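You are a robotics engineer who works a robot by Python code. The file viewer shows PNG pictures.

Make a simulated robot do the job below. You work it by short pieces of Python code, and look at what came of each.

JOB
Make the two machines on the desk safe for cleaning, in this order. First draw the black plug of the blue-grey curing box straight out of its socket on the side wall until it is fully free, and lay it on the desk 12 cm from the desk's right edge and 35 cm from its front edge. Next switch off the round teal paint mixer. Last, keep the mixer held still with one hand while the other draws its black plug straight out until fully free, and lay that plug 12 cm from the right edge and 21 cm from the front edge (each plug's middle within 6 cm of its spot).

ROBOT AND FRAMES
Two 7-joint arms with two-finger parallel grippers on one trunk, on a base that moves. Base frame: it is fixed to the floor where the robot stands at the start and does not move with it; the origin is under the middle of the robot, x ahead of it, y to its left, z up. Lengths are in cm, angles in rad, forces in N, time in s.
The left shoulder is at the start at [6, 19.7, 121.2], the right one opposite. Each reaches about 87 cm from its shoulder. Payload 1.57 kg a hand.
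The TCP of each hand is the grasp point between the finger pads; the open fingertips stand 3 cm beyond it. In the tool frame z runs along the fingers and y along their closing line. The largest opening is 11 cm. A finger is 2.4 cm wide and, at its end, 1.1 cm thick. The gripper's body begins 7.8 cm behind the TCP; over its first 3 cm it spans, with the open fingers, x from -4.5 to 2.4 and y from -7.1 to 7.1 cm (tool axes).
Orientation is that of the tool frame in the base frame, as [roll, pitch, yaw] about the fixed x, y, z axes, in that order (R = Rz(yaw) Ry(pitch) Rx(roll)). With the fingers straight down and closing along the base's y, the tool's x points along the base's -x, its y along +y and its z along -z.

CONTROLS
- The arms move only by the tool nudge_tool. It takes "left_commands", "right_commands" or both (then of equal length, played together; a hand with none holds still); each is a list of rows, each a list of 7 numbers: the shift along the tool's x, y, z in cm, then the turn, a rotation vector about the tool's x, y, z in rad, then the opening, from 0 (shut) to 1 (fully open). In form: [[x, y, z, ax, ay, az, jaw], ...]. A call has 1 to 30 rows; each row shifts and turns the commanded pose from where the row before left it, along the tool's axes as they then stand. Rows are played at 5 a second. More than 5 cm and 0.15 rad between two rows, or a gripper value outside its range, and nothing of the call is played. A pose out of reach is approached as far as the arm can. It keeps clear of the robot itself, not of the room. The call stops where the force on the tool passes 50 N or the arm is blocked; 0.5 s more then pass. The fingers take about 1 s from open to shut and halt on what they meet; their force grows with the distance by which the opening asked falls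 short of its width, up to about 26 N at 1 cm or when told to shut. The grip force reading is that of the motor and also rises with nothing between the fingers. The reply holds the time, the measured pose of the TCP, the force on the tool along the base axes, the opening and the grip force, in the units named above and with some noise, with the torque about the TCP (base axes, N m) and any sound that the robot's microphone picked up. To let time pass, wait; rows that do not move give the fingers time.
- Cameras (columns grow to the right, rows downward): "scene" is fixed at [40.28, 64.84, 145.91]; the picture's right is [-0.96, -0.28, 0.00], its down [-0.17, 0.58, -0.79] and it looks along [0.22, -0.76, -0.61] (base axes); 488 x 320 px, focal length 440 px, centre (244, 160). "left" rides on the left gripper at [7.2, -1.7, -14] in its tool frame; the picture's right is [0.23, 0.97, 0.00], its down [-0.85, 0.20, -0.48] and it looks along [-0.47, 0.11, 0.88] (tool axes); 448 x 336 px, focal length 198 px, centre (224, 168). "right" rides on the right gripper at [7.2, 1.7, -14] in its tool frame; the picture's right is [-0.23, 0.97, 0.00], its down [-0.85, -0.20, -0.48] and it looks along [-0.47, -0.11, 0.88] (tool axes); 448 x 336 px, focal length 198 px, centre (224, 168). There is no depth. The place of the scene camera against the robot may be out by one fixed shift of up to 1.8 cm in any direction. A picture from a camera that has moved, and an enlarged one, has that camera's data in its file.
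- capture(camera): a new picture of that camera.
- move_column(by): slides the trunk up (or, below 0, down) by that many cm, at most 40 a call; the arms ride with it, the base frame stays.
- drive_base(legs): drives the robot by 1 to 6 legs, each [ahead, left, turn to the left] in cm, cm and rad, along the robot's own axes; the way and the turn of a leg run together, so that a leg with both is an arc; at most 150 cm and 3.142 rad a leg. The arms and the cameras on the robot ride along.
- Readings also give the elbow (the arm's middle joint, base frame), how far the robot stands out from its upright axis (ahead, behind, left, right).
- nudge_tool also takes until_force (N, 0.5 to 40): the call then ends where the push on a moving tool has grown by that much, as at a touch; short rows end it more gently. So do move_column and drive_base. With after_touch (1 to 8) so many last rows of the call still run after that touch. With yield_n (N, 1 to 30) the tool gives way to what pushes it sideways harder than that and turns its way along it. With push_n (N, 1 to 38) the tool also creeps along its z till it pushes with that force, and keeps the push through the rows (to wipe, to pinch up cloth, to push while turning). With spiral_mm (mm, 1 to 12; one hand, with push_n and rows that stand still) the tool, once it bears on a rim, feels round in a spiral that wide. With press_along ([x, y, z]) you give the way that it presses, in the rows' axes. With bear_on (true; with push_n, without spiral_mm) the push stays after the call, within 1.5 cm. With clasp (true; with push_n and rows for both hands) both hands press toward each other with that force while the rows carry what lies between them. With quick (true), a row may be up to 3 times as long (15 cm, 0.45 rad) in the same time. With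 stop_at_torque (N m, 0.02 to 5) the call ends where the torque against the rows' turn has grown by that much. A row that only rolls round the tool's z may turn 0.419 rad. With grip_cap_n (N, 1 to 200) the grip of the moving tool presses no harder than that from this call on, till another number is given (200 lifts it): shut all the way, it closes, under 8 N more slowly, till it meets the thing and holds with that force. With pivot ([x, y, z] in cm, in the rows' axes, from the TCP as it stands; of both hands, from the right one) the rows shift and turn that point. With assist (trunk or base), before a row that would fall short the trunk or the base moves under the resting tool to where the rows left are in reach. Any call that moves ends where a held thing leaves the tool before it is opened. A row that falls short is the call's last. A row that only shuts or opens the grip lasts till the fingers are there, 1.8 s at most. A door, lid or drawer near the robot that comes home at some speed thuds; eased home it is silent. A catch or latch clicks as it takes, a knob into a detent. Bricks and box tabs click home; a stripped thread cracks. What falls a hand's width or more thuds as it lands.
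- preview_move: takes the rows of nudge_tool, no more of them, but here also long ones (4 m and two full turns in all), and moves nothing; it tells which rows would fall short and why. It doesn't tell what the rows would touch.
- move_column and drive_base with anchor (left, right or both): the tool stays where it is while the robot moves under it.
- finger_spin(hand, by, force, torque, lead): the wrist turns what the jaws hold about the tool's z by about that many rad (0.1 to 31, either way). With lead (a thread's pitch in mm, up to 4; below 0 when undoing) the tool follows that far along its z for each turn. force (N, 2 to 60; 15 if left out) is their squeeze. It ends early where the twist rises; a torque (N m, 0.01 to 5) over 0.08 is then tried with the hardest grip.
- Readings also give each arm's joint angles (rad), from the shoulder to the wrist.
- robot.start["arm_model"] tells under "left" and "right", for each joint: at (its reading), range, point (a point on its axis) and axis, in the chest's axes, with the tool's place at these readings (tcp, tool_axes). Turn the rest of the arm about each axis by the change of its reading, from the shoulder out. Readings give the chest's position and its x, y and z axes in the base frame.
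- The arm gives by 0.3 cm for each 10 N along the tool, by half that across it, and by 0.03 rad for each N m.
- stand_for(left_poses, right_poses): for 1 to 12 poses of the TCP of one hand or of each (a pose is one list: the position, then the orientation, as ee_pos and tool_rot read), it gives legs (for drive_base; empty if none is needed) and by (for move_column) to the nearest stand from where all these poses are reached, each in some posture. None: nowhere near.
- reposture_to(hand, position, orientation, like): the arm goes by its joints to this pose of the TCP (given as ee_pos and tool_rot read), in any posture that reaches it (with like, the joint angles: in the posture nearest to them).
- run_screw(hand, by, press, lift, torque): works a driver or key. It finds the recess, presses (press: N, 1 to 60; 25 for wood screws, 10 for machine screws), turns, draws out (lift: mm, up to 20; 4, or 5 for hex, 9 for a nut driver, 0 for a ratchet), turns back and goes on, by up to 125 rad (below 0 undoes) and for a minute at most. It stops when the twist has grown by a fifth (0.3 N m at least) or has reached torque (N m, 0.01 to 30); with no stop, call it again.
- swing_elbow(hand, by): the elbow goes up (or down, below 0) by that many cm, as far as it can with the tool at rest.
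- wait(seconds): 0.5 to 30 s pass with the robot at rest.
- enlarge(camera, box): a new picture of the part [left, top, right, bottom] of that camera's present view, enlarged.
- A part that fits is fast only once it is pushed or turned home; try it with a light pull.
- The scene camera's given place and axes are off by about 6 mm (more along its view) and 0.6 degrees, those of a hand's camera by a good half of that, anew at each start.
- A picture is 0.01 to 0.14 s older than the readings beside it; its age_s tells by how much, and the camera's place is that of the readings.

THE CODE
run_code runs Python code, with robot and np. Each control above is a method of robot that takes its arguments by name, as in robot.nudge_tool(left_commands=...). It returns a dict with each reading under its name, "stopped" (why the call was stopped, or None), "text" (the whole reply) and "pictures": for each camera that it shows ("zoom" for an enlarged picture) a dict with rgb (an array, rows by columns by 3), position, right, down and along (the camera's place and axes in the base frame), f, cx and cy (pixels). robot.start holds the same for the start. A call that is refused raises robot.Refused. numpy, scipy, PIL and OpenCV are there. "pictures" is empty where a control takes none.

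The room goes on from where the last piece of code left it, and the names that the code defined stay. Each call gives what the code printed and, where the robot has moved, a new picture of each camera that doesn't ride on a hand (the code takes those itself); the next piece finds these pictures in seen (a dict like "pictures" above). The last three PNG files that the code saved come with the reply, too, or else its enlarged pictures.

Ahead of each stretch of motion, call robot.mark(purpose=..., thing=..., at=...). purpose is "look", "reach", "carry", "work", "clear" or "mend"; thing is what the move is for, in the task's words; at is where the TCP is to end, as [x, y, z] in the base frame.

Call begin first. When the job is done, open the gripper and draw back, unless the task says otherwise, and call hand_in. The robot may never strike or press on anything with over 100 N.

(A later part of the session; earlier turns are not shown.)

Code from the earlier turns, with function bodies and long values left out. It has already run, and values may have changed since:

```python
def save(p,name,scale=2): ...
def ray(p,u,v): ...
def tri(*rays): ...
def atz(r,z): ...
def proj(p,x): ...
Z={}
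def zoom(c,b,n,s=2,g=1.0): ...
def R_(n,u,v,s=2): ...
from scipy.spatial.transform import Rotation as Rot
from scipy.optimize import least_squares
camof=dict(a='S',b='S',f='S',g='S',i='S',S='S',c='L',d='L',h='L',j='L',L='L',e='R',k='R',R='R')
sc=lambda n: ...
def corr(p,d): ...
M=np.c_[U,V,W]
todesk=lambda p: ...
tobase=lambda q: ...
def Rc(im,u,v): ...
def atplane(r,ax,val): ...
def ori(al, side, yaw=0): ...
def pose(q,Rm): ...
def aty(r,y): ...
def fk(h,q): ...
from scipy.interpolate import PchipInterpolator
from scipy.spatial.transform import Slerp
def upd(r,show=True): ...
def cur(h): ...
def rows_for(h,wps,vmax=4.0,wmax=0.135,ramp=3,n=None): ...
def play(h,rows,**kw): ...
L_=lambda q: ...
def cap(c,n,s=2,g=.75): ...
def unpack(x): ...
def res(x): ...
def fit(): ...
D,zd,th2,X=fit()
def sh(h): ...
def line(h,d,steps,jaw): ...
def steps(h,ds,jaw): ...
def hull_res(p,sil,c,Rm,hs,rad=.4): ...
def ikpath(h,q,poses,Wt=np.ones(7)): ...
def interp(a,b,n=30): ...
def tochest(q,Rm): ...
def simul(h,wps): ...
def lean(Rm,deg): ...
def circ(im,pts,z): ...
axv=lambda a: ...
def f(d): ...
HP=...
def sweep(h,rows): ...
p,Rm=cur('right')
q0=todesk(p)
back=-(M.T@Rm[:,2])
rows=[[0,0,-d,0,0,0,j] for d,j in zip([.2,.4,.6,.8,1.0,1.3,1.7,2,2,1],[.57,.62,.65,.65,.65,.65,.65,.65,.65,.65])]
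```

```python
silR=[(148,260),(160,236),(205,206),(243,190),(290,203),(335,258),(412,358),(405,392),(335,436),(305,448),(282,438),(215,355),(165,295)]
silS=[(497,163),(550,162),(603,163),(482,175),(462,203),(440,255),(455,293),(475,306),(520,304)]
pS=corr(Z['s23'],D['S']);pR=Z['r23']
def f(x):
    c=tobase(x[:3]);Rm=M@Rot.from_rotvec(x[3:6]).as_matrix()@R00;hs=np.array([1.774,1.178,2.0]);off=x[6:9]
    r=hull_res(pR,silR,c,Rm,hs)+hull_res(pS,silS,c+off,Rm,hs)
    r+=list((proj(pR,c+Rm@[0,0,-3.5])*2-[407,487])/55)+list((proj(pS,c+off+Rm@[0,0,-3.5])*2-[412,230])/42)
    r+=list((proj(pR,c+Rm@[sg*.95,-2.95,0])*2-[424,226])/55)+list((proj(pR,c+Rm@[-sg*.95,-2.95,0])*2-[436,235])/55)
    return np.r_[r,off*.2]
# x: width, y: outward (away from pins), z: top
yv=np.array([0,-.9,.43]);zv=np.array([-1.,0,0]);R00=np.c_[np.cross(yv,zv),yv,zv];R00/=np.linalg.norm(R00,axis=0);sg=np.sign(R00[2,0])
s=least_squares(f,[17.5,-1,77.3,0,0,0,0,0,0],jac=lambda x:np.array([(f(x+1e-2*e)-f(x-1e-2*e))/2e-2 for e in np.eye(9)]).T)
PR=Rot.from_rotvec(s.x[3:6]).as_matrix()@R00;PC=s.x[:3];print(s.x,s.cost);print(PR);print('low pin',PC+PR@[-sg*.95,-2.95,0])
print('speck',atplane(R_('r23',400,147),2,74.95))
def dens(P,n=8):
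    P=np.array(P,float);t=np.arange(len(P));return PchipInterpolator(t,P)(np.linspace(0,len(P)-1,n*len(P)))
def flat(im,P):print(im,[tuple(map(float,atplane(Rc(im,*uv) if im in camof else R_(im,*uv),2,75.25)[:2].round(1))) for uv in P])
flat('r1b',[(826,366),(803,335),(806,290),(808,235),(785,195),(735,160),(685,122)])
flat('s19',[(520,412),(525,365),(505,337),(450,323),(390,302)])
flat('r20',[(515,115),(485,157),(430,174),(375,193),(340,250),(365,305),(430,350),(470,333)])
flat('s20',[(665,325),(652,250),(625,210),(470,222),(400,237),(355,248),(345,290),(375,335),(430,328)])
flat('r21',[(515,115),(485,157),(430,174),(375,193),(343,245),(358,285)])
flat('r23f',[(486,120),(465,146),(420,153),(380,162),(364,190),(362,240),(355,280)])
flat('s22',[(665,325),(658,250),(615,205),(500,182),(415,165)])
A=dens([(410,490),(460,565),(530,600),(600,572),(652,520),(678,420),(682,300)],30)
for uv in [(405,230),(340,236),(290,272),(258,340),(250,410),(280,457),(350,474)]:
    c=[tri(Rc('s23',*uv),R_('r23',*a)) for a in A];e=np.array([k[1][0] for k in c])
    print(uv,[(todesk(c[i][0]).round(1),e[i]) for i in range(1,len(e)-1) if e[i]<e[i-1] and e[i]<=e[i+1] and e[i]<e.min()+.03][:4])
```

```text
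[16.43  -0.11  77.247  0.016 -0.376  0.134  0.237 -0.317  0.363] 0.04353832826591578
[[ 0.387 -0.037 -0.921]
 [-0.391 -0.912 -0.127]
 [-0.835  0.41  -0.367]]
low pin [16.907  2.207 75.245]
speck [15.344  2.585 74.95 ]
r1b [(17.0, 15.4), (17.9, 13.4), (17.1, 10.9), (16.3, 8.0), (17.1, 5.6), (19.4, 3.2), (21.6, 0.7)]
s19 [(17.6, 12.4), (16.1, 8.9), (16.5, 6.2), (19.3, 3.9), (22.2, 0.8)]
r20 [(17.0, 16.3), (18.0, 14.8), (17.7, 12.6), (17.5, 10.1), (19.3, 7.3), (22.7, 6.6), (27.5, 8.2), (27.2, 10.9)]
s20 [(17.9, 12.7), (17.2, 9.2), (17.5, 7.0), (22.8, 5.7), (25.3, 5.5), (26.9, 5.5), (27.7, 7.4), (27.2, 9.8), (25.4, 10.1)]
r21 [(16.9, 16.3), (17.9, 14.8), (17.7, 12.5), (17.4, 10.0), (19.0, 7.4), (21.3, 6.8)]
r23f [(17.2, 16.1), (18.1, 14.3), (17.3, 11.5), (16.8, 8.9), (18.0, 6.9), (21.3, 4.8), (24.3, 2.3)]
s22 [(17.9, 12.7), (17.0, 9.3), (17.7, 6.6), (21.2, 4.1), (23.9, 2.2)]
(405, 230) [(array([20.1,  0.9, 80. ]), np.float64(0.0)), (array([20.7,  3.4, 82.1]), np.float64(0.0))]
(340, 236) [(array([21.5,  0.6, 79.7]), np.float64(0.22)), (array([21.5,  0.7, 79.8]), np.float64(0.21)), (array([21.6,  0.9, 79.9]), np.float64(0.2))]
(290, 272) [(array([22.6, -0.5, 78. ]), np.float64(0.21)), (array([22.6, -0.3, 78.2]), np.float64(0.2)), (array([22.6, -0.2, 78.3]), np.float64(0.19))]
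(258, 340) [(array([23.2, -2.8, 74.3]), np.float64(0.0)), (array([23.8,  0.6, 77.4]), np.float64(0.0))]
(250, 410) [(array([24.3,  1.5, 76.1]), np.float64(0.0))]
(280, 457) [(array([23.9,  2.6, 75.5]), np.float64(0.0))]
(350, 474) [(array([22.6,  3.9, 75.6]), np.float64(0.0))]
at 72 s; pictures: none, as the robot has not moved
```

```python
def resample(P,n):
    P=np.array(P,float);s=np.r_[0,np.cumsum(np.linalg.norm(np.diff(P,axis=0),axis=1))]
    t=np.linspace(0,s[-1],n+1);return np.c_[[np.interp(t,s,P[:,i]) for i in range(3)]].T
class Cord:
    def __init__(s,P,n,wg=0.012):
        s.P=resample(P,n);s.d=np.r_[np.diff(s.P,axis=0),[[0,0,2.]]];s.x=np.zeros(3*(n+1));s.wg=wg;s.c=s.P[-1]+[0,0,2];s.R=np.eye(3)
    def fk(s,x):
        Rs=Rot.from_rotvec(x.reshape(-1,3)).as_matrix();A=np.eye(3);p=[s.P[0]]
        for Ri,d in zip(Rs,s.d):A=A@Ri;p.append(p[-1]+A@d)
        return np.array(p),A
    def res(s,x,c,Rm):
        p,A=s.fk(x)
        return np.r_[x,3*(p[-1]-c),10*Rot.from_matrix(A@Rm.T).as_rotvec(),2*np.minimum(0,p[1:-1,2]-75.25),2*np.minimum(0,p[1:-1,1]+2.3),np.sqrt(2*s.wg*(p[1:-1,2]-55))]
    def go(s,c,Rm,n=6):
        for cc,RR in interp((s.c,s.R),(np.array(c,float),Rm),n):
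            s.x=least_squares(s.res,s.x,args=(cc,RR),max_nfev=40).x
        s.c,s.R=np.array(c,float),Rm;p,A=s.fk(s.x)
        s.F=9*(p[-1]-s.c);s.T=100*Rot.from_matrix(A@Rm.T).as_rotvec();return s
    def show(s,n):
        p,_=s.fk(s.x);print(n,'E',round(.5*s.x@s.x,2),'F',s.F.round(3),'T',s.T.round(2),'nodes',p[-6:-2].round(1).tolist())
import copy,time
E=lambda **k:np.linalg.multi_dot([np.eye(3)]+[Rot.from_euler(a[0],v,degrees=True).as_matrix() for a,v in k.items()]+[np.eye(3)])
t0=time.time()
c2=Cord([(17,15.4,75.25),(17.9,13.4,75.25),(17.1,10.9,75.25),(16.3,8,75.25),(17.1,5.6,75.25),(19.4,3.2,75.25),(21.7,.5,75.4),(21.75,-.4,79),(21.75,-.5,85.1)],9)
c2.go([21.75,3.2,87.1],np.eye(3)).show('pulled')
c2.go([23,9,84],E(z=-60,x=35)).go([21.7,11.2,77.6],E(z=-100,x=60)).show('s20')
c2.go([20.6,10.5,78.1],E(z=-102,x=95)).show('s21')
c2.go([18,5,80],E(z=-95,y=-35,x=100)).go(PC,PR).show('now')
print(time.time()-t0)
for pos,yw in [([20.3,10.8,77.25],-50),([20.3,10.8,77.25],-70),([20.3,10.8,77.25],-95),([22,10,77.25],-100),([24,9.5,77.25],-120),([22.5,11.5,77.25],-60)]:
    c=copy.deepcopy(c2);c.go([18,5,79.5],E(z=yw/2)@PR).go(pos,E(z=yw)@PR).show(str((pos,yw)))
```

```text
pulled E 0.07 F [ 0.016 -0.037 -0.012] T [-0.3  -0.08  0.04] nodes [[20.2, 2.7, 75.2], [22.0, 1.3, 76.3], [22.1, 1.6, 79.3], [21.9, 2.6, 82.2]]
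s20 E 2.29 F [-0.046  0.073  0.184] T [-1.04  0.1  -0.32] nodes [[23.2, 2.9, 75.2], [25.1, 2.4, 76.8], [25.1, 5.4, 76.9], [24.8, 8.3, 76.2]]
s21 E 1.23 F [-0.006 -0.087 -0.012] T [-0.35  0.2  -0.28] nodes [[29.7, 11.5, 76.2], [31.1, 9.9, 77.5], [28.4, 8.7, 78.1], [25.4, 9.2, 78.3]]
now E 1.05 F [-0.012 -0.073 -0.067] T [-0.52  0.49 -0.19] nodes [[26.0, 4.7, 75.5], [26.5, 2.3, 75.6], [24.0, 1.1, 76.6], [21.2, 0.6, 77.7]]
1.3616344928741455
([20.3, 10.8, 77.25], -50) E 1.64 F [-0.045 -0.069 -0.093] T [-0.14  0.65 -0.2 ] nodes [[29.1, 9.5, 78.0], [29.8, 7.2, 78.8], [26.8, 6.6, 78.5], [24.1, 7.8, 78.4]]
([20.3, 10.8, 77.25], -70) E 1.57 F [-0.063 -0.045 -0.1  ] T [ 0.03  0.65 -0.13] nodes [[28.2, 7.8, 78.2], [28.5, 5.4, 79.1], [25.5, 5.2, 78.8], [23.0, 6.8, 78.5]]
([20.3, 10.8, 77.25], -95) E 1.5 F [-0.074 -0.014 -0.109] T [ 0.26  0.58 -0.08] nodes [[26.4, 5.7, 78.6], [26.1, 3.4, 79.6], [23.1, 3.9, 79.1], [21.2, 6.1, 78.7]]
([22, 10, 77.25], -100) E 1.36 F [-0.045 -0.009 -0.146] T [ 0.13  0.23 -0.17] nodes [[24.3, 7.2, 83.0], [24.1, 5.1, 84.4], [22.7, 4.0, 82.0], [21.9, 5.6, 79.5]]
([24, 9.5, 77.25], -120) E 1.33 F [-0.018 -0.023 -0.126] T [ 0.16 -0.02 -0.14] nodes [[21.8, 6.9, 83.7], [20.9, 4.8, 84.7], [21.0, 4.0, 81.8], [22.0, 5.4, 79.4]]
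([22.5, 11.5, 77.25], -60) E 1.79 F [-0.081 -0.06  -0.112] T [-0.17  0.61 -0.08] nodes [[29.8, 11.7, 77.9], [31.4, 10.0, 78.9], [29.0, 8.1, 79.0], [26.0, 8.4, 78.7]]
at 72 s; pictures: none, as the robot has not moved
```

```python
flat('r1b',[(215,568),(242,530),(243,460),(262,350),(303,297),(320,240),(336,200)])
P1=[tuple(atplane(Rc('r1b',*uv),2,75.25)) for uv in [(215,568),(242,530),(243,460),(262,350),(303,297),(320,240)]]+[(41.3,.6,75.4),(41.7,-.3,79),(41.85,-.5,85.1)]
c1=Cord(P1,12)
c1.go([41.85,3,87.1],np.eye(3)).go([34,10.4,78.6],E(x=38),10).show('p1 held')
c1.go([32.4,4.4,77.3],E(x=136)).show('p1 rest a');c1.go([33.4,11.3,77.3],E(x=136)).show('p1 rest b')
flatR=np.c_[np.cross([0,-1,0],[-1,0,0]),[0,-1,0],[-1,0,0]].astype(float)
cc=copy.deepcopy(c2);cc.go([19,5,84],E(z=70)@PR).show('a');cc.go([24,8,84],E(z=150)@PR).show('b')
for pos,yw in [([23,10.5,77.25],210),([23,10.5,77.25],240),([23,10.5,77.25],270),([21.5,11,77.25],255),([21.5,11,77.25],285)]:
    c=copy.deepcopy(cc);c.go(pos,E(z=yw)@PR).show(str((pos,yw)));c.go(np.array(pos)-[0,0,.5],E(z=yw)@flatR).show('    flat')
c=Cord(c2.P,9);c.go([21.75,3.2,87.1],np.eye(3)).go([21.5,11,76.2],E(x=-90)).show('on back')
```

```text
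r1b [(59.2, 20.5), (56.3, 18.3), (54.3, 13.9), (50.2, 7.6), (46.4, 5.1), (44.2, 2.3), (42.4, 0.4)]
p1 held E 0.45 F [-0.023 -0.02   0.068] T [0.48 0.23 0.03] nodes [[36.0, 20.6, 75.2], [33.3, 20.6, 75.3], [33.2, 17.5, 75.2], [33.5, 14.4, 75.8]]
p1 rest a E 0.55 F [-0.001 -0.01  -0.082] T [-0.74  0.26 -0.04] nodes [[36.4, 14.6, 76.5], [33.8, 14.7, 77.3], [33.3, 11.8, 78.4], [32.8, 8.8, 79.2]]
p1 rest b E 0.64 F [-0.028 -0.016 -0.076] T [-0.68  0.21  0.1 ] nodes [[36.7, 21.2, 76.9], [34.3, 21.7, 78.0], [33.8, 18.8, 78.8], [33.6, 15.7, 79.4]]
a E 2.23 F [ 0.07  -0.125  0.004] T [-0.97 -0.22 -0.71] nodes [[26.1, 9.0, 77.8], [26.5, 8.3, 80.2], [23.9, 8.5, 81.7], [21.5, 8.6, 83.5]]
b E 1.14 F [ 0.036 -0.081 -0.041] T [-0.28 -0.63  0.72] nodes [[14.2, 4.8, 79.1], [16.2, 4.4, 80.6], [17.5, 6.2, 82.6], [19.4, 8.0, 84.0]]
([23, 10.5, 77.25], 210) E 0.76 F [ 0.055 -0.056 -0.049] T [ 0.23 -0.49  0.48] nodes [[14.4, 3.3, 75.2], [16.7, 2.4, 75.5], [18.5, 4.3, 77.0], [19.8, 6.9, 77.9]]
    flat E 0.63 F [ 0.052 -0.064 -0.008] T [-0.06 -0.17  0.56] nodes [[13.9, 3.3, 75.2], [16.2, 2.3, 75.2], [18.1, 4.4, 76.1], [19.5, 7.1, 76.5]]
([23, 10.5, 77.25], 240) E 0.59 F [ 0.047 -0.02  -0.052] T [ 0.36 -0.42  0.18] nodes [[16.0, 2.5, 75.2], [18.3, 1.5, 75.5], [20.1, 3.3, 77.1], [21.2, 6.0, 77.9]]
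    flat E 0.42 F [ 0.046 -0.026 -0.01 ] T [ 0.   -0.18  0.24] nodes [[15.4, 2.4, 75.2], [17.6, 1.3, 75.2], [19.6, 3.3, 76.2], [20.8, 6.0, 76.6]]
([23, 10.5, 77.25], 270) E 0.56 F [ 0.032  0.014 -0.055] T [ 0.46 -0.3  -0.08] nodes [[18.0, 2.2, 75.2], [20.3, 1.1, 75.5], [22.1, 2.9, 77.2], [23.0, 5.7, 78.0]]
    flat E 0.38 F [ 0.032  0.011 -0.012] T [ 0.06 -0.16 -0.05] nodes [[17.4, 2.0, 75.2], [19.6, 0.8, 75.2], [21.6, 2.7, 76.2], [22.6, 5.5, 76.6]]
([21.5, 11, 77.25], 255) E 0.63 F [ 0.048 -0.01  -0.052] T [ 0.42 -0.35  0.11] nodes [[16.0, 2.4, 75.2], [18.3, 1.4, 75.6], [20.0, 3.4, 77.2], [20.7, 6.2, 78.0]]
    flat E 0.45 F [ 0.048 -0.015 -0.012] T [ 0.04 -0.18  0.15] nodes [[15.3, 2.4, 75.2], [17.5, 1.2, 75.2], [19.5, 3.3, 76.2], [20.3, 6.1, 76.6]]
([21.5, 11, 77.25], 285) E 0.62 F [ 0.031  0.023 -0.055] T [ 0.5 -0.2 -0.1] nodes [[18.5, 2.2, 75.2], [20.8, 1.4, 75.6], [22.3, 3.4, 77.3], [22.6, 6.3, 78.1]]
    flat E 0.43 F [ 0.033  0.022 -0.013] T [ 0.1  -0.15 -0.08] nodes [[17.7, 2.0, 75.2], [20.0, 1.0, 75.2], [21.8, 3.1, 76.2], [22.3, 6.1, 76.6]]
on back E 0.46 F [0.03  0.011 0.041] T [-0.21  0.17 -0.01] nodes [[16.9, 1.9, 75.2], [19.3, 0.9, 76.1], [20.8, 3.3, 76.9], [21.3, 6.1, 76.5]]
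at 72 s; pictures: none, as the robot has not moved
```

```python
def toolfor(Rp,extra):
    T=np.c_[Rp[:,1],Rp[:,2],Rp[:,0]]   # tool x=back, y=top, z=width(down)
    return M@T@Rot.from_euler('y',extra,degrees=True).as_matrix()
PRm=Slerp([0,1],Rot.from_matrix([PR,E(y=20)@PR]))(.25).as_matrix()
Tg=toolfor(PRm,14);print(M.T@Tg,np.linalg.det(Tg))
zg=M.T@Tg[:,2]
gq=PC+[0.1,-0.2,0]-3.45*zg;pre=gq-4.5*zg;print(gq,pre)
PRf=E(z=-90)@E(x=-8)@flatR;Tf=toolfor(PRf,14);zf=M.T@Tf[:,2];print(M.T@Tf)
fq=np.array([22,10.5,76.8])-3.45*zf
wp=[(pre,Tg,.6)]
simul('right',wp+[(gq,Tg),(gq+[1,3,3],Tg),(fq+[0,0,1.5],Tf),(fq,Tf)])
rows=rows_for('right',wp,vmax=2.2,wmax=.125);o=sweep('right',rows)
print(len(rows),robot.preview_move(right_commands=rows)['text'])
print(np.array([gq+M.T@Tg@x for x in HP]).min(0))
```

```text
[[-0.077 -0.95   0.303]
 [-0.79  -0.127 -0.6  ]
 [ 0.608 -0.285 -0.74 ]] 0.9999999999999999
[15.485  1.76  79.802] [14.121  4.459 83.134]
[[-0.927 -0.    -0.375]
 [-0.     1.    -0.   ]
 [ 0.375  0.    -0.927]]
   [-0.56  1.44 -0.66  2.38  0.15 -0.48 -1.07] elbow [  8.   41.6 122.5] min v 13.3 wrist [  6.8  19.  101.1]
   [-0.45  1.55 -0.66  2.25  0.14 -0.51 -1.07] elbow [ 10.   39.1 118.9] min v 39.1 wrist [ 8.1 16.3 97.8]
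   [-0.54  1.43 -0.68  2.31  0.13 -0.41 -1.08] elbow [  8.3  41.3 122.9] min v 39.2 wrist [  9.1  19.3 100.8]
   [ 0.1   1.29 -0.54  1.43  0.57  0.98 -0.56] elbow [ 15.6  23.4 126.8] min v 23.4 wrist [ 32.4  10.5 104. ]
   [ 0.11  1.33 -0.52  1.4   0.58  0.96 -0.56] elbow [ 15.8  23.2 125.6] min v 23.2 wrist [ 32.4  10.5 102.5]
min [ 3.245  1.329 79.326] max [ 21.241  19.985 104.102]
18 every row is in reach
[ 4.609 -1.37  75.994]
at 72 s; pictures: scene
```

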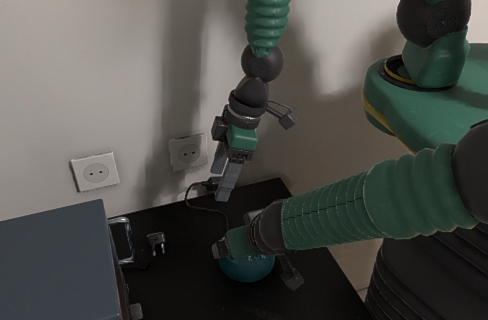

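```python
PRm=Slerp([0,1],Rot.from_matrix([PR,E(y=20)@PR]))(.4).as_matrix()
Tg=toolfor(PRm,11);zg=M.T@Tg[:,2];gq=PC+[0.1,-0.2,0]-3.45*zg;pre=gq-4.5*zg;print(M.T@Tg,gq,np.array([gq+M.T@Tg@x for x in HP[:-4]]).min(0))
for mid in [None,([20,10,89],ori(0,1,-70)),([21,10,89],ori(10,1,-60)),([20,10,88],ori(15,1,-50)),([19,9,88],ori(20,1,-40)),([17,10,88],lean(ori(-18,1,-90),20))]:
    print(mid and mid[0]);simul('right',([mid] if mid else [])+[(pre,Tg),(gq,Tg),(gq+[2,3,3],Tg),(fq,Tf)])
```

```text
[[-0.031 -0.964  0.266]
 [-0.82  -0.127 -0.558]
 [ 0.571 -0.235 -0.786]] [15.613  1.614 79.96 ] [ 5.238  1.878 82.993]
None
   [-0.46  1.36 -0.68  2.38  0.02 -0.47 -1.12] elbow [  9.8  39.1 125.2] min v 13.2 wrist [  8.   17.7 102.6]
   [-0.36  1.48 -0.66  2.25  0.01 -0.5  -1.12] elbow [ 11.7  36.8 121.4] min v 36.8 wrist [ 9.2 15.2 99.1]
   [-0.44  1.35 -0.69  2.27  0.   -0.37 -1.12] elbow [ 10.1  38.7 125.5] min v 36.8 wrist [ 11.2  18.2 102.1]
   [ 0.14  1.31 -0.48  1.4   0.52  0.95 -0.52] elbow [ 15.8  22.4 126. ] min v 22.4 wrist [ 32.4  10.5 102.5]
[20, 10, 89]
   [ 0.58  0.74  0.03  2.08 -0.08  0.31 -0.57] elbow [  7.5  13.1 141.6] min v 12.4 wrist [ 20.   10.  113.3]
   [-0.59  1.47 -0.77  2.38 -0.24 -0.49 -0.75] elbow [  7.6  42.1 121.9] min v 13.8 wrist [  8.   17.7 102.6]
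   [-0.49  1.59 -0.75  2.25 -0.22 -0.52 -0.75] elbow [  9.3  39.9 118. ] min v 39.9 wrist [ 9.2 15.2 99.1]
   [-0.55  1.44 -0.77  2.27 -0.28 -0.39 -0.75] elbow [  8.4  41.2 122.8] min v 40.0 wrist [ 11.2  18.2 102.1]
   [ 0.29  1.26 -0.25  1.4   0.23  0.89 -0.34] elbow [ 15.5  18.5 127.4] min v 18.5 wrist [ 32.4  10.5 102.5]
[21, 10, 89]
   [ 0.41  0.82 -0.07  1.92 -0.13  0.54 -0.61] elbow [  9.7  16.5 139.9] min v 12.6 wrist [ 24.7  12.1 112.9]
   [-0.62  1.5  -0.79  2.38 -0.31 -0.51 -0.65] elbow [  6.8  42.9 120.8] min v 16.9 wrist [  8.   17.7 102.6]
   [-0.53  1.63 -0.78  2.25 -0.29 -0.53 -0.65] elbow [  8.5  40.7 116.9] min v 40.7 wrist [ 9.2 15.2 99.1]
   [-0.58  1.47 -0.79  2.27 -0.36 -0.4  -0.65] elbow [  7.8  41.9 121.9] min v 40.7 wrist [ 11.2  18.2 102.1]
   [ 0.33  1.25 -0.19  1.4   0.15  0.88 -0.29] elbow [ 15.4  17.4 127.7] min v 17.4 wrist [ 32.4  10.5 102.5]
[20, 10, 88]
   [ 0.31  0.86 -0.12  1.91 -0.2   0.56 -0.67] elbow [ 10.7  18.6 138.9] min v 12.7 wrist [ 24.8  14.  111.5]
   [-0.62  1.5  -0.79  2.38 -0.31 -0.51 -0.65] elbow [  6.9  42.9 120.9] min v 19.0 wrist [  8.   17.7 102.6]
   [-0.53  1.63 -0.78  2.25 -0.28 -0.53 -0.65] elbow [  8.5  40.6 117. ] min v 40.6 wrist [ 9.2 15.2 99.1]
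   [-0.58  1.47 -0.79  2.27 -0.36 -0.4  -0.65] elbow [  7.8  41.9 122. ] min v 40.7 wrist [ 11.2  18.2 102.1]
   [ 0.33  1.25 -0.19  1.4   0.15  0.88 -0.29] elbow [ 15.4  17.5 127.7] min v 17.5 wrist [ 32.4  10.5 102.5]
[19, 9, 88]
   [ 0.23  0.87 -0.19  1.93 -0.28  0.56 -0.73] elbow [ 11.   20.6 138.5] min v 12.7 wrist [ 24.3  15.4 110.8]
   [-0.62  1.5  -0.79  2.38 -0.31 -0.51 -0.65] elbow [  6.9  42.9 120.9] min v 21.0 wrist [  8.   17.7 102.6]
   [-0.53  1.63 -0.78  2.25 -0.28 -0.53 -0.65] elbow [  8.5  40.6 117. ] min v 40.6 wrist [ 9.2 15.2 99.1]
   [-0.58  1.47 -0.79  2.27 -0.36 -0.4  -0.65] elbow [  7.8  41.9 122. ] min v 40.7 wrist [ 11.2  18.2 102.1]
   [ 0.33  1.25 -0.19  1.4   0.15  0.88 -0.29] elbow [ 15.4  17.5 127.7] min v 17.5 wrist [ 32.4  10.5 102.5]
[17, 10, 88]
   [ 0.18  0.79 -0.17  2.47  0.44 -0.48 -0.52] elbow [  9.4  21.7 140.6] min v 12.7 wrist [  9.5  17.9 109.7]
   [-0.38  1.3  -0.62  2.38  0.16 -0.48 -1.32] elbow [ 10.9  37.1 126.8] min v 22.2 wrist [  8.   17.7 102.6]
   [-0.28  1.42 -0.61  2.25  0.15 -0.5  -1.32] elbow [ 12.8  34.7 123. ] min v 34.7 wrist [ 9.2 15.2 99.1]
   [-0.38  1.3  -0.64  2.27  0.16 -0.38 -1.33] elbow [ 10.9  37.1 126.8] min v 34.8 wrist [ 11.2  18.2 102.1]
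   [ 0.07  1.36 -0.6   1.4   0.67  1.   -0.61] elbow [ 15.8  24.4 124.9] min v 24.4 wrist [ 32.4  10.5 102.5]
at 72 s; pictures: none, as the robot has not moved
```

```python
wp=[([18,9.5,87.5],lean(ori(-18,1,-85),20),.62),(pre,Tg,.56)]
simul('right',wp)
rows=rows_for('right',wp,vmax=2.2,wmax=.125);o=sweep('right',rows)
t=robot.preview_move(right_commands=rows)['text'];print(len(rows),t)
robot.mark(purpose='mend',thing="black plug of the paint mixer",at=L_(gq))
if t.startswith('every') and o[...,1].min()>0:r=play('right',rows)
cap('right','r24f',g=.55);zoom('right',[160,80,290,178],'r24',g=.55);zoom('scene',[170,160,250,225],'s24',g=.5);camof['s24']='S'
```

```text
[ 0.21  0.8  -0.19  2.43  0.36 -0.44 -0.55] elbow [  9.7  21.  140.3] min v 12.7 wrist [ 10.5  16.8 109.4]
   [-0.39  1.31 -0.63  2.38  0.13 -0.48 -1.28] elbow [ 10.7  37.5 126.5] min v 21.5 wrist [  8.   17.7 102.6]
min [ 3.322  1.084 79.608] max [ 20.986  20.399 103.952]
18 every row is in reach
stopped: None clock 75.7
left desk [16.978 22.401 81.11 ] z [ 0.001 -0.615 -0.788] y [ 1.    -0.002  0.003] F [-0.911  1.998  0.7  ] open 10.73 17.8 q [-0.241, 1.454, 0.714, 1.438, -0.201, 0.234, -1.314] elb [  5.822  56.955 122.21 ]
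right desk [14.603  4.037 83.44 ] z [ 0.269 -0.553 -0.789] y [-0.963 -0.131 -0.237] F [-0.464 -0.652 -0.4  ] open 6.27 0.1 q [-0.379, 1.302, -0.628, 2.384, 0.127, -0.496, -1.293] elb [ 11.304  37.335 126.85 ]
right joints allow a turn about the tool's z of [6.283, -0.349]
at 76 s; pictures: scene, r24f.png, r24.png, s24.png
```

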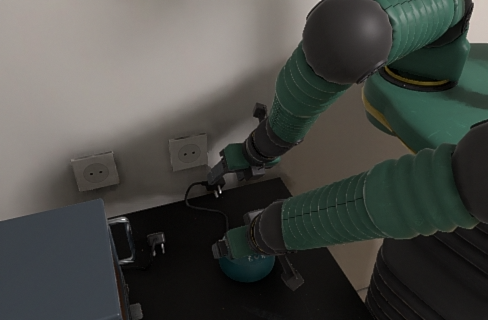

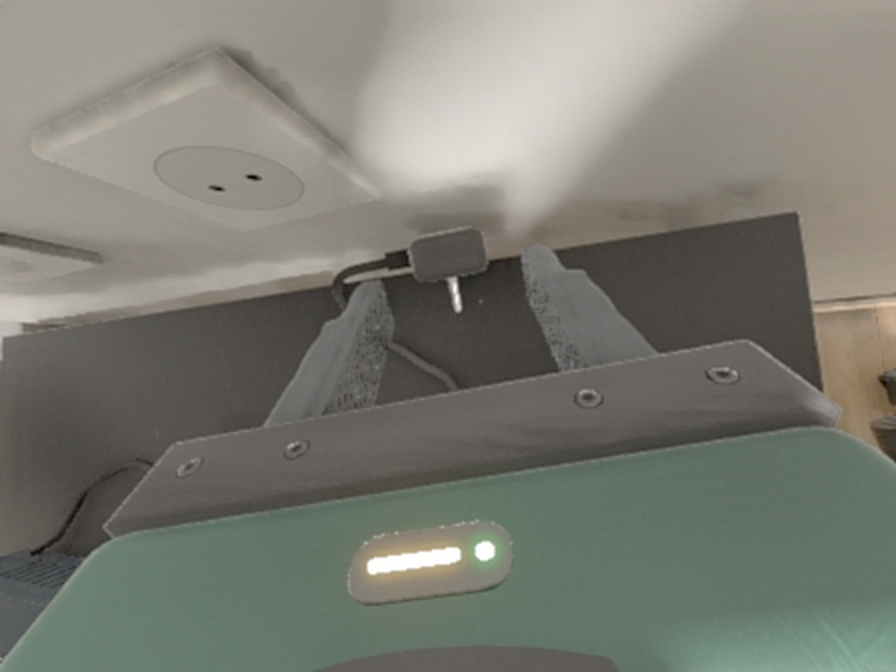

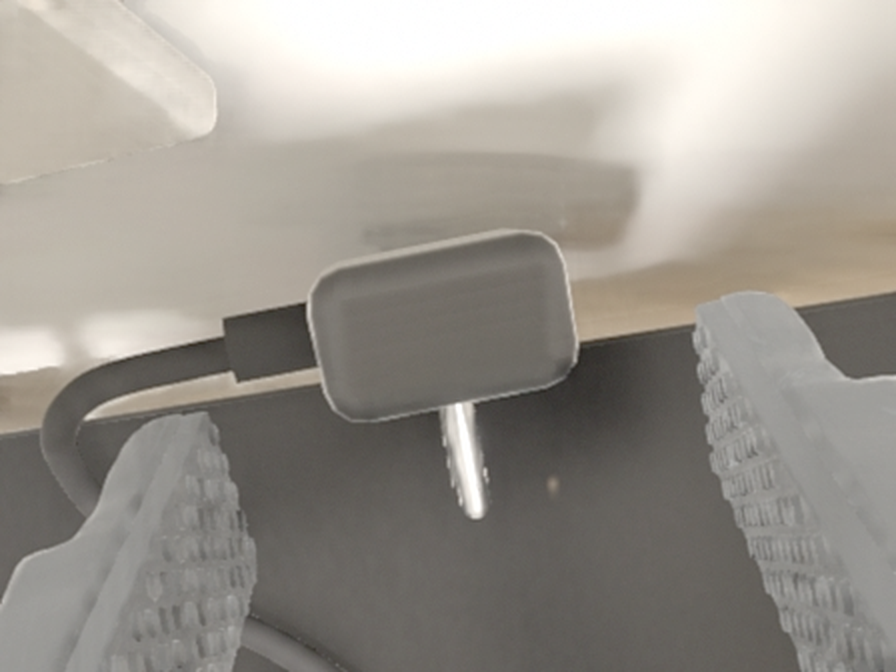

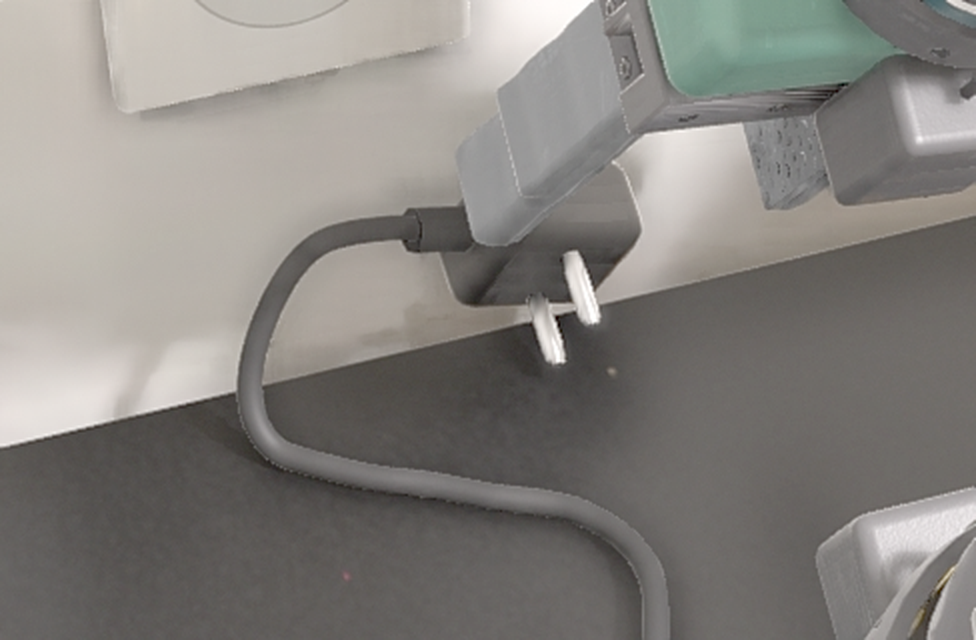

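```python
sil24=[(308,298),(330,265),(420,246),(515,229),(548,236),(567,268),(579,345),(572,370),(548,387),(460,404),(368,422),(338,412),(320,370)]
silS2=[(497,163),(550,162),(603,163),(624,170),(634,200),(640,232),(622,262),(482,175),(462,203),(440,255),(455,293),(475,306),(520,304),(568,303)]
p24=Z['r24'];pS=corr(Z['s24'],D['S']);p,Rm0=cur('right')
def f(x):
    c=tobase(x[:3]);Rm=M@Rot.from_rotvec(x[3:6]).as_matrix()@PR;oS=x[6:9];oR=x[9:12];hs=np.array([1.78,x[12],x[13]]);sp=tobase([x[14],x[15],x[18]]);Lr,Lp=x[16:18]
    r=hull_res(p24,sil24,c,Rm,hs,.5)+hull_res(pR,silR,c+oR,Rm,hs,.5)+hull_res(pS,silS2,c+oS,Rm,hs,.5)
    for q,a,b,d in [(c+Rm@[0,0,-Lr],(230,351),(407,487),(412,230)),(c+Rm@[-.95,-Lp,0],(474,508),(424,226),(590,316)),(c+Rm@[.95,-Lp,0],None,(436,235),(555,357)),(sp,(553,484),(400,147),(612,371))]:
        if a:r+=list((proj(p24,q)*2-a)/65)
        r+=list((proj(pR,q+oR)*2-b)/55)+list((proj(pS,q+oS)*2-d)/42)
    return np.r_[r,oS*.08,oR*.12,(x[18]-74.95)*.15]
x0=np.r_[PC,np.zeros(9),1.18,2,15.5,2,3.5,2.95,74.95]
s=least_squares(f,x0,jac=lambda x:np.array([(f(x+1e-2*e)-f(x-1e-2*e))/2e-2 for e in np.eye(len(x0))]).T)
PR2=Rot.from_rotvec(s.x[3:6]).as_matrix()@PR;PC2=s.x[:3];print(s.x,s.cost);print(PR2)
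print('in tool',Rm0.T@(tobase(PC2)-p));print(Rm0.T@M@PR2)
# where the fingertips appear in this camera's nominal tool frame
def g(d):return np.r_[proj(p24,p+Rm0@(np.array([1.2,3.24,3])+d))*2-[697,305],proj(p24,p+Rm0@(np.array([1.2,-3.24,3])+d))*2-[208,411],proj(p24,p+Rm0@(np.array([-1.2,-3.24,3])+d))*2-[253,560],proj(p24,p+Rm0@(np.array([-1.2,3.24,3])+d))*2-[713,465]]
s2=least_squares(g,[0,0,0]);print(s2.x,s2.fun)
print(proj(pS,p+Rm0@[-1.2,3.14,3])*2,proj(pS,p+Rm0@[-1.2,-4.24,3])*2,proj(pS,p+Rm0@[1.2,-4.24,3])*2)
```

```text
[16.207 -0.802 78.078  0.03  -0.     0.012  0.285 -0.055 -0.86  -0.518
  0.826 -0.378  1.158  1.976 15.263  1.599  3.426  2.91  75.329] 0.06148556273733563
[[ 0.391 -0.026 -0.92 ]
 [-0.361 -0.924 -0.127]
 [-0.846  0.382 -0.371]]
in tool [0.898 0.359 7.335]
[[-0.194  0.978 -0.08 ]
 [-0.129  0.056  0.99 ]
 [ 0.973  0.202  0.116]]
[0.509 0.611 0.047] [-6.356 -5.656 -1.392 -2.493  5.801  5.244  2.597  3.516]
[747.646 219.286] [462.733 256.289] [438.142 156.659]
at 76 s; pictures: none, as the robot has not moved
```

```python
d=np.array([.25,-.25,4.05]);w=np.array([.5,1,1,1,.8,.5,.3]);w/=w.sum()
robot.mark(purpose='mend',thing="black plug of the paint mixer",at=[float(v) for v in p+Rm0@d])
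rows=[[float(v) for v in d*k]+[0,0,0,.52] for k in w]
r=play('right',rows,until_force=3)
zoom('right',[160,90,290,188],'r25a',g=.55)
r=play('right',[[0,0,0,0,0,0,0.0]])
zoom('right',[160,90,290,188],'r25b',g=.55);zoom('scene',[170,160,250,225],'s25',g=.5)
```

```text
stopped: None clock 77.9
left desk [16.988 22.381 81.11 ] z [ 0.001 -0.615 -0.788] y [ 1.    -0.002  0.003] F [ 1.264  1.432 -0.7  ] open 10.72 17.9 q [-0.241, 1.454, 0.714, 1.438, -0.201, 0.234, -1.314] elb [  5.822  56.955 122.21 ]
right desk [15.66   1.555 80.38 ] z [ 0.267 -0.554 -0.788] y [-0.963 -0.131 -0.234] F [-0.476 -0.152  1.3  ] open 5.73 0.0 q [-0.286, 1.405, -0.621, 2.265, 0.103, -0.51, -1.286] elb [ 12.534  35.061 123.68 ]
right joints allow a turn about the tool's z of [6.283, -0.698]
stopped: None clock 79.0
left desk [16.986 22.395 81.11 ] z [ 0.003 -0.615 -0.788] y [ 1.    -0.001  0.004] F [-1.531  4.403  1.1  ] open 10.72 17.4 q [-0.241, 1.454, 0.714, 1.438, -0.201, 0.236, -1.316] elb [  5.822  56.955 122.21 ]
right desk [15.772  1.574 80.58 ] z [ 0.265 -0.555 -0.789] y [-0.964 -0.126 -0.236] F [-0.197 -0.105  1.7  ] open 3.92 25.8 q [-0.288, 1.405, -0.623, 2.267, 0.106, -0.511, -1.285] elb [ 12.581  34.99  123.58 ]
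left_mean force [-1.27, 1.34, 0.2]
right_mean force [-0.17, -0.29, 1.97]
right joints allow a turn about the tool's z of [6.283, -0.698]
at 79 s; pictures: scene, r25a.png, r25b.png, s25.png
```

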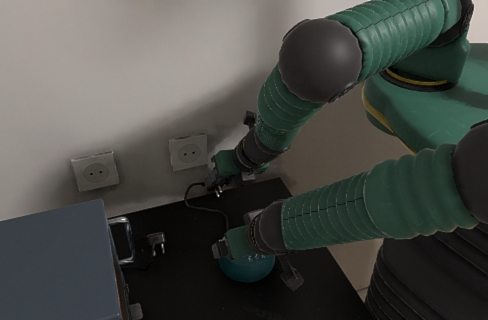

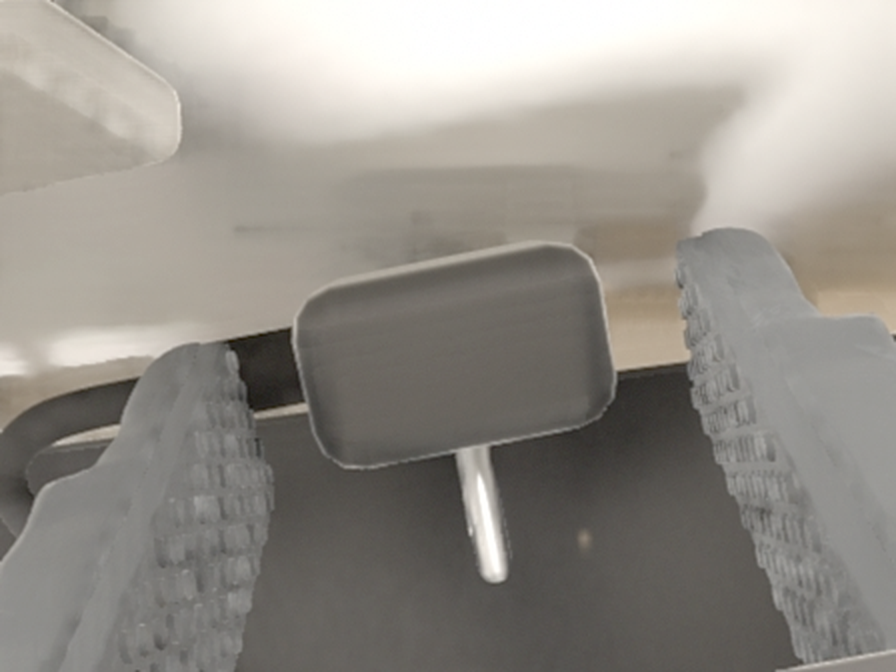

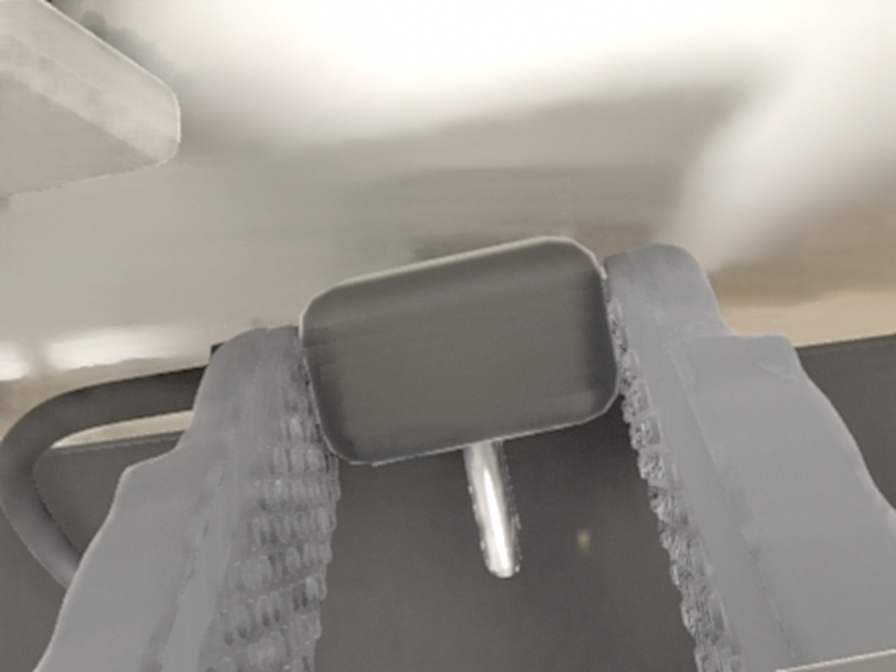

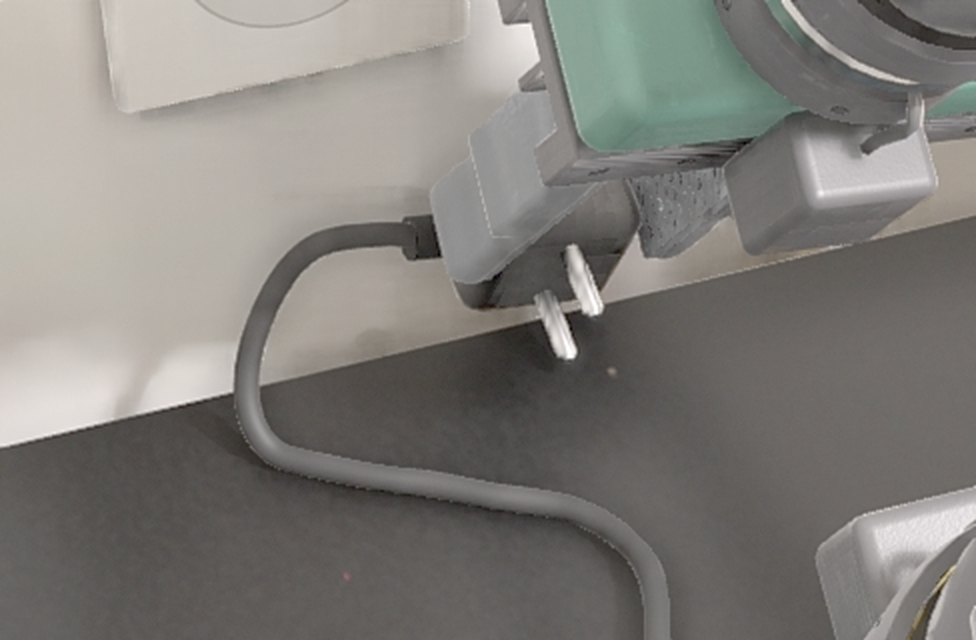

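```python
PRf=E(z=-90)@E(x=-5)@flatR;Tf=toolfor(PRf,11.5);zf=M.T@Tf[:,2]
fq=np.array([22,10.6,76.8])-3.4*zf
p,Rm0=cur('right');sl=Slerp([0,1],Rot.from_matrix([Rm0,Tf]))
wp=[(todesk(p)+[.3,1.5,2.3],sl(.08).as_matrix(),0),([20,7.5,83.8],sl(.55).as_matrix(),0),(fq+[0,0,1.3],Tf,0)]
simul('right',wp)
rows=rows_for('right',wp,vmax=1.8,wmax=.125);o=sweep('right',rows)
t=robot.preview_move(right_commands=rows)['text'];print(len(rows),t,fq)
robot.mark(purpose='mend',thing="black plug of the paint mixer",at=L_(fq))
if t.startswith('every') and o[:,:-4,1].min()>0:
    r=play('right',rows)
    if r['stopped'] is None and np.linalg.norm(r['right_ft_force'])<3:
        r=play('right',line('right',[0,0,-1],[.18]*11,0.0),until_force=2.5)
    print(M.T@np.array(r['right_moment']))
cap('right','r26',g=.55);zoom('scene',[140,170,260,270],'s26',g=.45)
```

```text
[-0.29  1.27 -0.63  2.27  0.11 -0.34 -1.26] elbow [ 12.1  34.8 127.7] min v 34.8 wrist [ 11.3  16.6 102.5]
   [-0.13  1.13 -0.58  1.89  0.36  0.42 -0.99] elbow [ 12.9  30.  131.8] min v 30.0 wrist [ 23.9  16.6 106. ]
   [ 0.1   1.23 -0.51  1.57  0.64  0.82 -0.64] elbow [ 15.2  23.6 128.8] min v 23.6 wrist [ 29.9  10.6 104.7]
min [ 5.537 -1.051 77.395] max [ 30.973  19.268 102.363]
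17 every row is in reach [22.966 10.6   80.06 ]
stopped: None clock 82.9
left desk [17.    22.397 81.1  ] z [ 0.    -0.616 -0.788] y [ 1.    -0.003  0.003] F [-0.853  2.079  0.3  ] open 10.72 18.2 q [-0.239, 1.45, 0.714, 1.443, -0.201, 0.232, -1.314] elb [  6.069  57.405 122.26 ]
right desk [22.982 10.692 81.22 ] z [-0.283  0.001 -0.959] y [-0.003  1.     0.002] F [ 0.002 -0.86  -0.2  ] open 3.92 26.2 q [0.101, 1.218, -0.506, 1.581, 0.63, 0.813, -0.644] elb [ 14.775  23.6   129.05 ]
right joints allow a turn about the tool's z of [3.84, -3.491]
stopped: stopped in row 6 (right hand): the force on the tool changed by as much as was asked; the commanded pose now lies on the row's line, as far along as the tool got clock 84.6
left desk [16.986 22.395 81.11 ] z [ 0.001 -0.613 -0.79 ] y [ 1.    -0.002  0.003] F [-2.086  2.588 -0.1  ] open 10.72 17.8 q [-0.243, 1.45, 0.712, 1.443, -0.201, 0.232, -1.312] elb [  6.04   56.985 122.08 ]
right desk [22.963 10.682 80.56 ] z [-0.283  0.001 -0.959] y [-0.003  1.     0.002] F [-0.464 -0.652  0.4  ] open 3.92 25.1 q [0.108, 1.234, -0.499, 1.569, 0.632, 0.806, -0.642] elb [ 15.033  23.514 128.71 ]
right joints allow a turn about the tool's z of [3.84, -3.491]
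stopped in row 6 (right hand) the force on the tool changed by as much as was asked; the commanded pose now lies on the row's line, as far along as the tool got
[-0.094  0.006 -0.03 ]
at 85 s; pictures: scene, r26.png, s26.png
```

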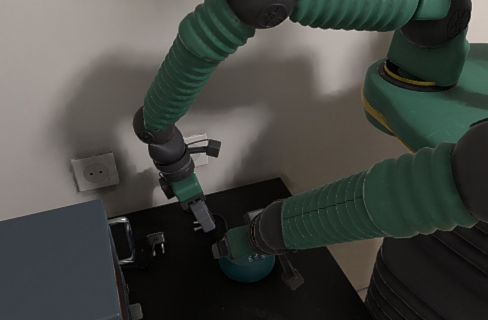

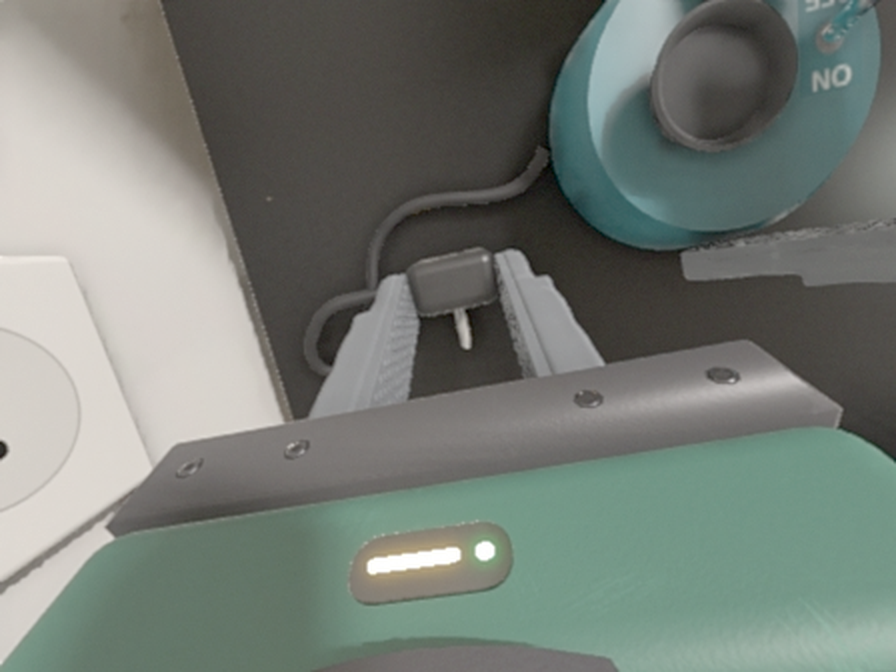

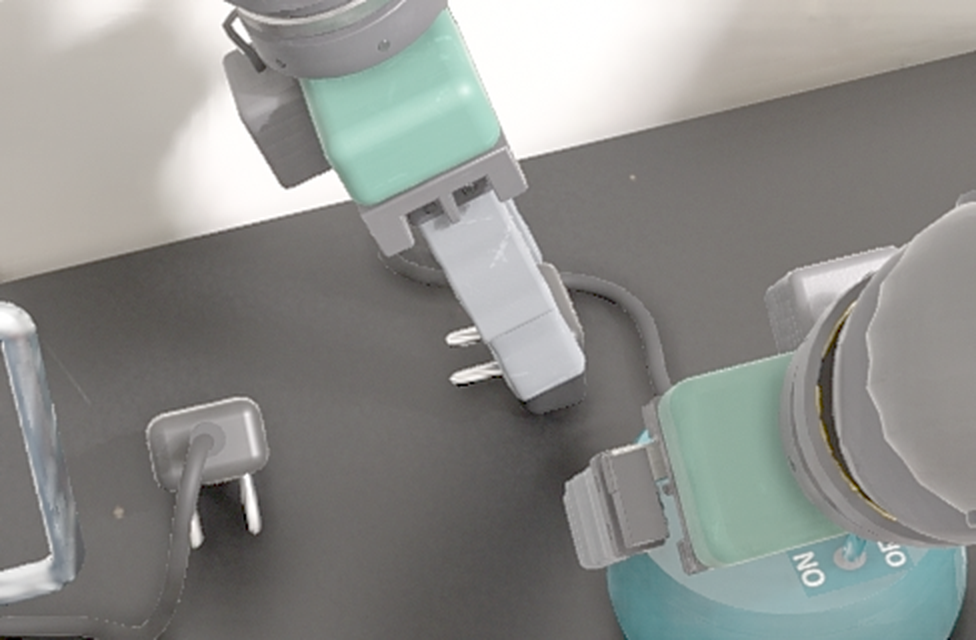

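```python
zoom('right',[120,90,270,200],'r27',g=.55);zoom('scene',[175,185,245,245],'s27',g=.45);camof.update(s26='S',s27='S')
for n,a,b in [('upper pin',(466,344),(451,339)),('speck',(269,199),(633,177))]:
    t=tri(R_('r26',*a),Rc('s26',*b));print(n,todesk(t[0]),t[1])
print(atplane(R_('r26',269,199),2,74.95),atplane(Rc('s26',633,177),2,74.95))
print(atplane(R_('r26',466,344),2,77.6),atplane(Rc('s26',451,339),2,77.6))
```

```text
upper pin [24.443 11.003 78.24 ] [0.21, 0.21]
speck [15.675  2.784 75.8  ] [0.15, 0.15]
[15.331  2.396 74.95 ] [15.565  1.896 74.95 ]
[24.397 11.045 77.6  ] [24.499 10.246 77.6  ]
at 85 s; pictures: r27.png, s27.png
```

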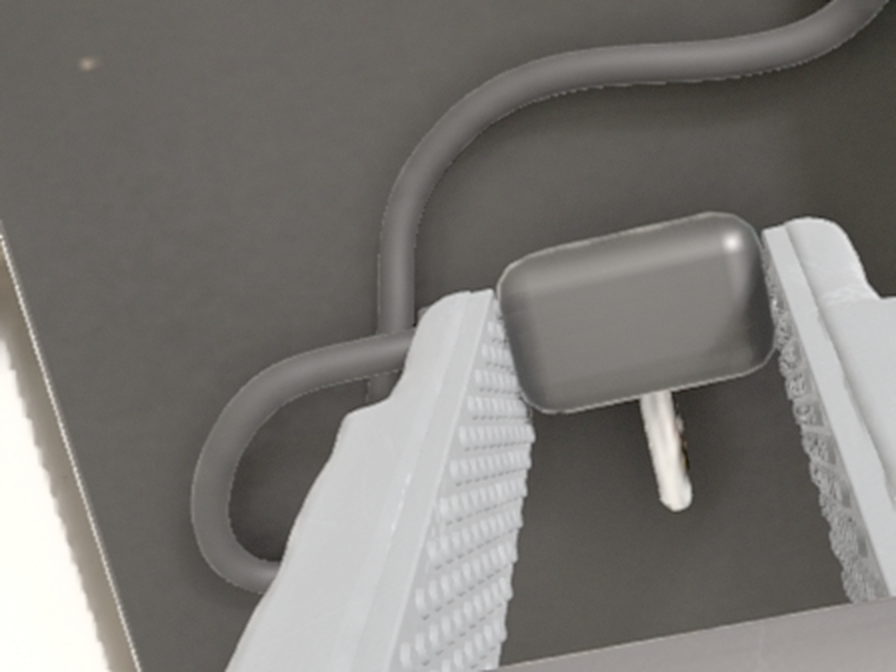

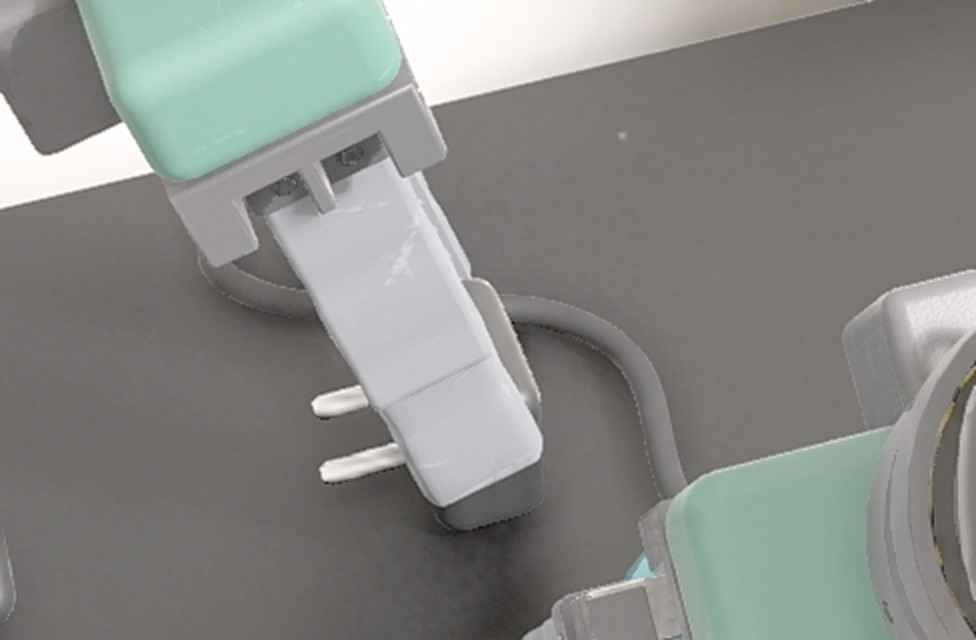

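```python
robot.mark(purpose='clear',thing="black plug of the paint mixer",at=L_([22.96,10.7,80.6]))
r=play('right',[[0,0,0,0,0,0,j] for j in (0.32,0.37,0.43,0.52,0.63)])
zoom('right',[120,90,290,200],'r28',g=.55);zoom('scene',[175,185,245,245],'s28',g=.45)
```

```text
stopped: None clock 86.1
left desk [16.998 22.619 81.07 ] z [ 0.005 -0.613 -0.79 ] y [1.    0.002 0.004] F [ 0.951  1.164 -1.1  ] open 10.72 17.3 q [-0.243, 1.449, 0.71, 1.443, -0.199, 0.23, -1.311] elb [  6.019  57.024 122.43 ]
right desk [22.996 10.781 80.51 ] z [-0.289 -0.002 -0.957] y [-0.002  1.    -0.002] F [-0.641  0.824  1.2  ] open 6.9 0.0 q [0.103, 1.236, -0.501, 1.567, 0.63, 0.806, -0.635] elb [ 15.413  23.858 128.51 ]
left_mean force [-1.46, 1.12, 0.3]
right_mean force [0.13, -0.36, 0.85]
right joints allow a turn about the tool's z of [3.84, -3.491]
at 86 s; pictures: scene, r28.png, s28.png
```

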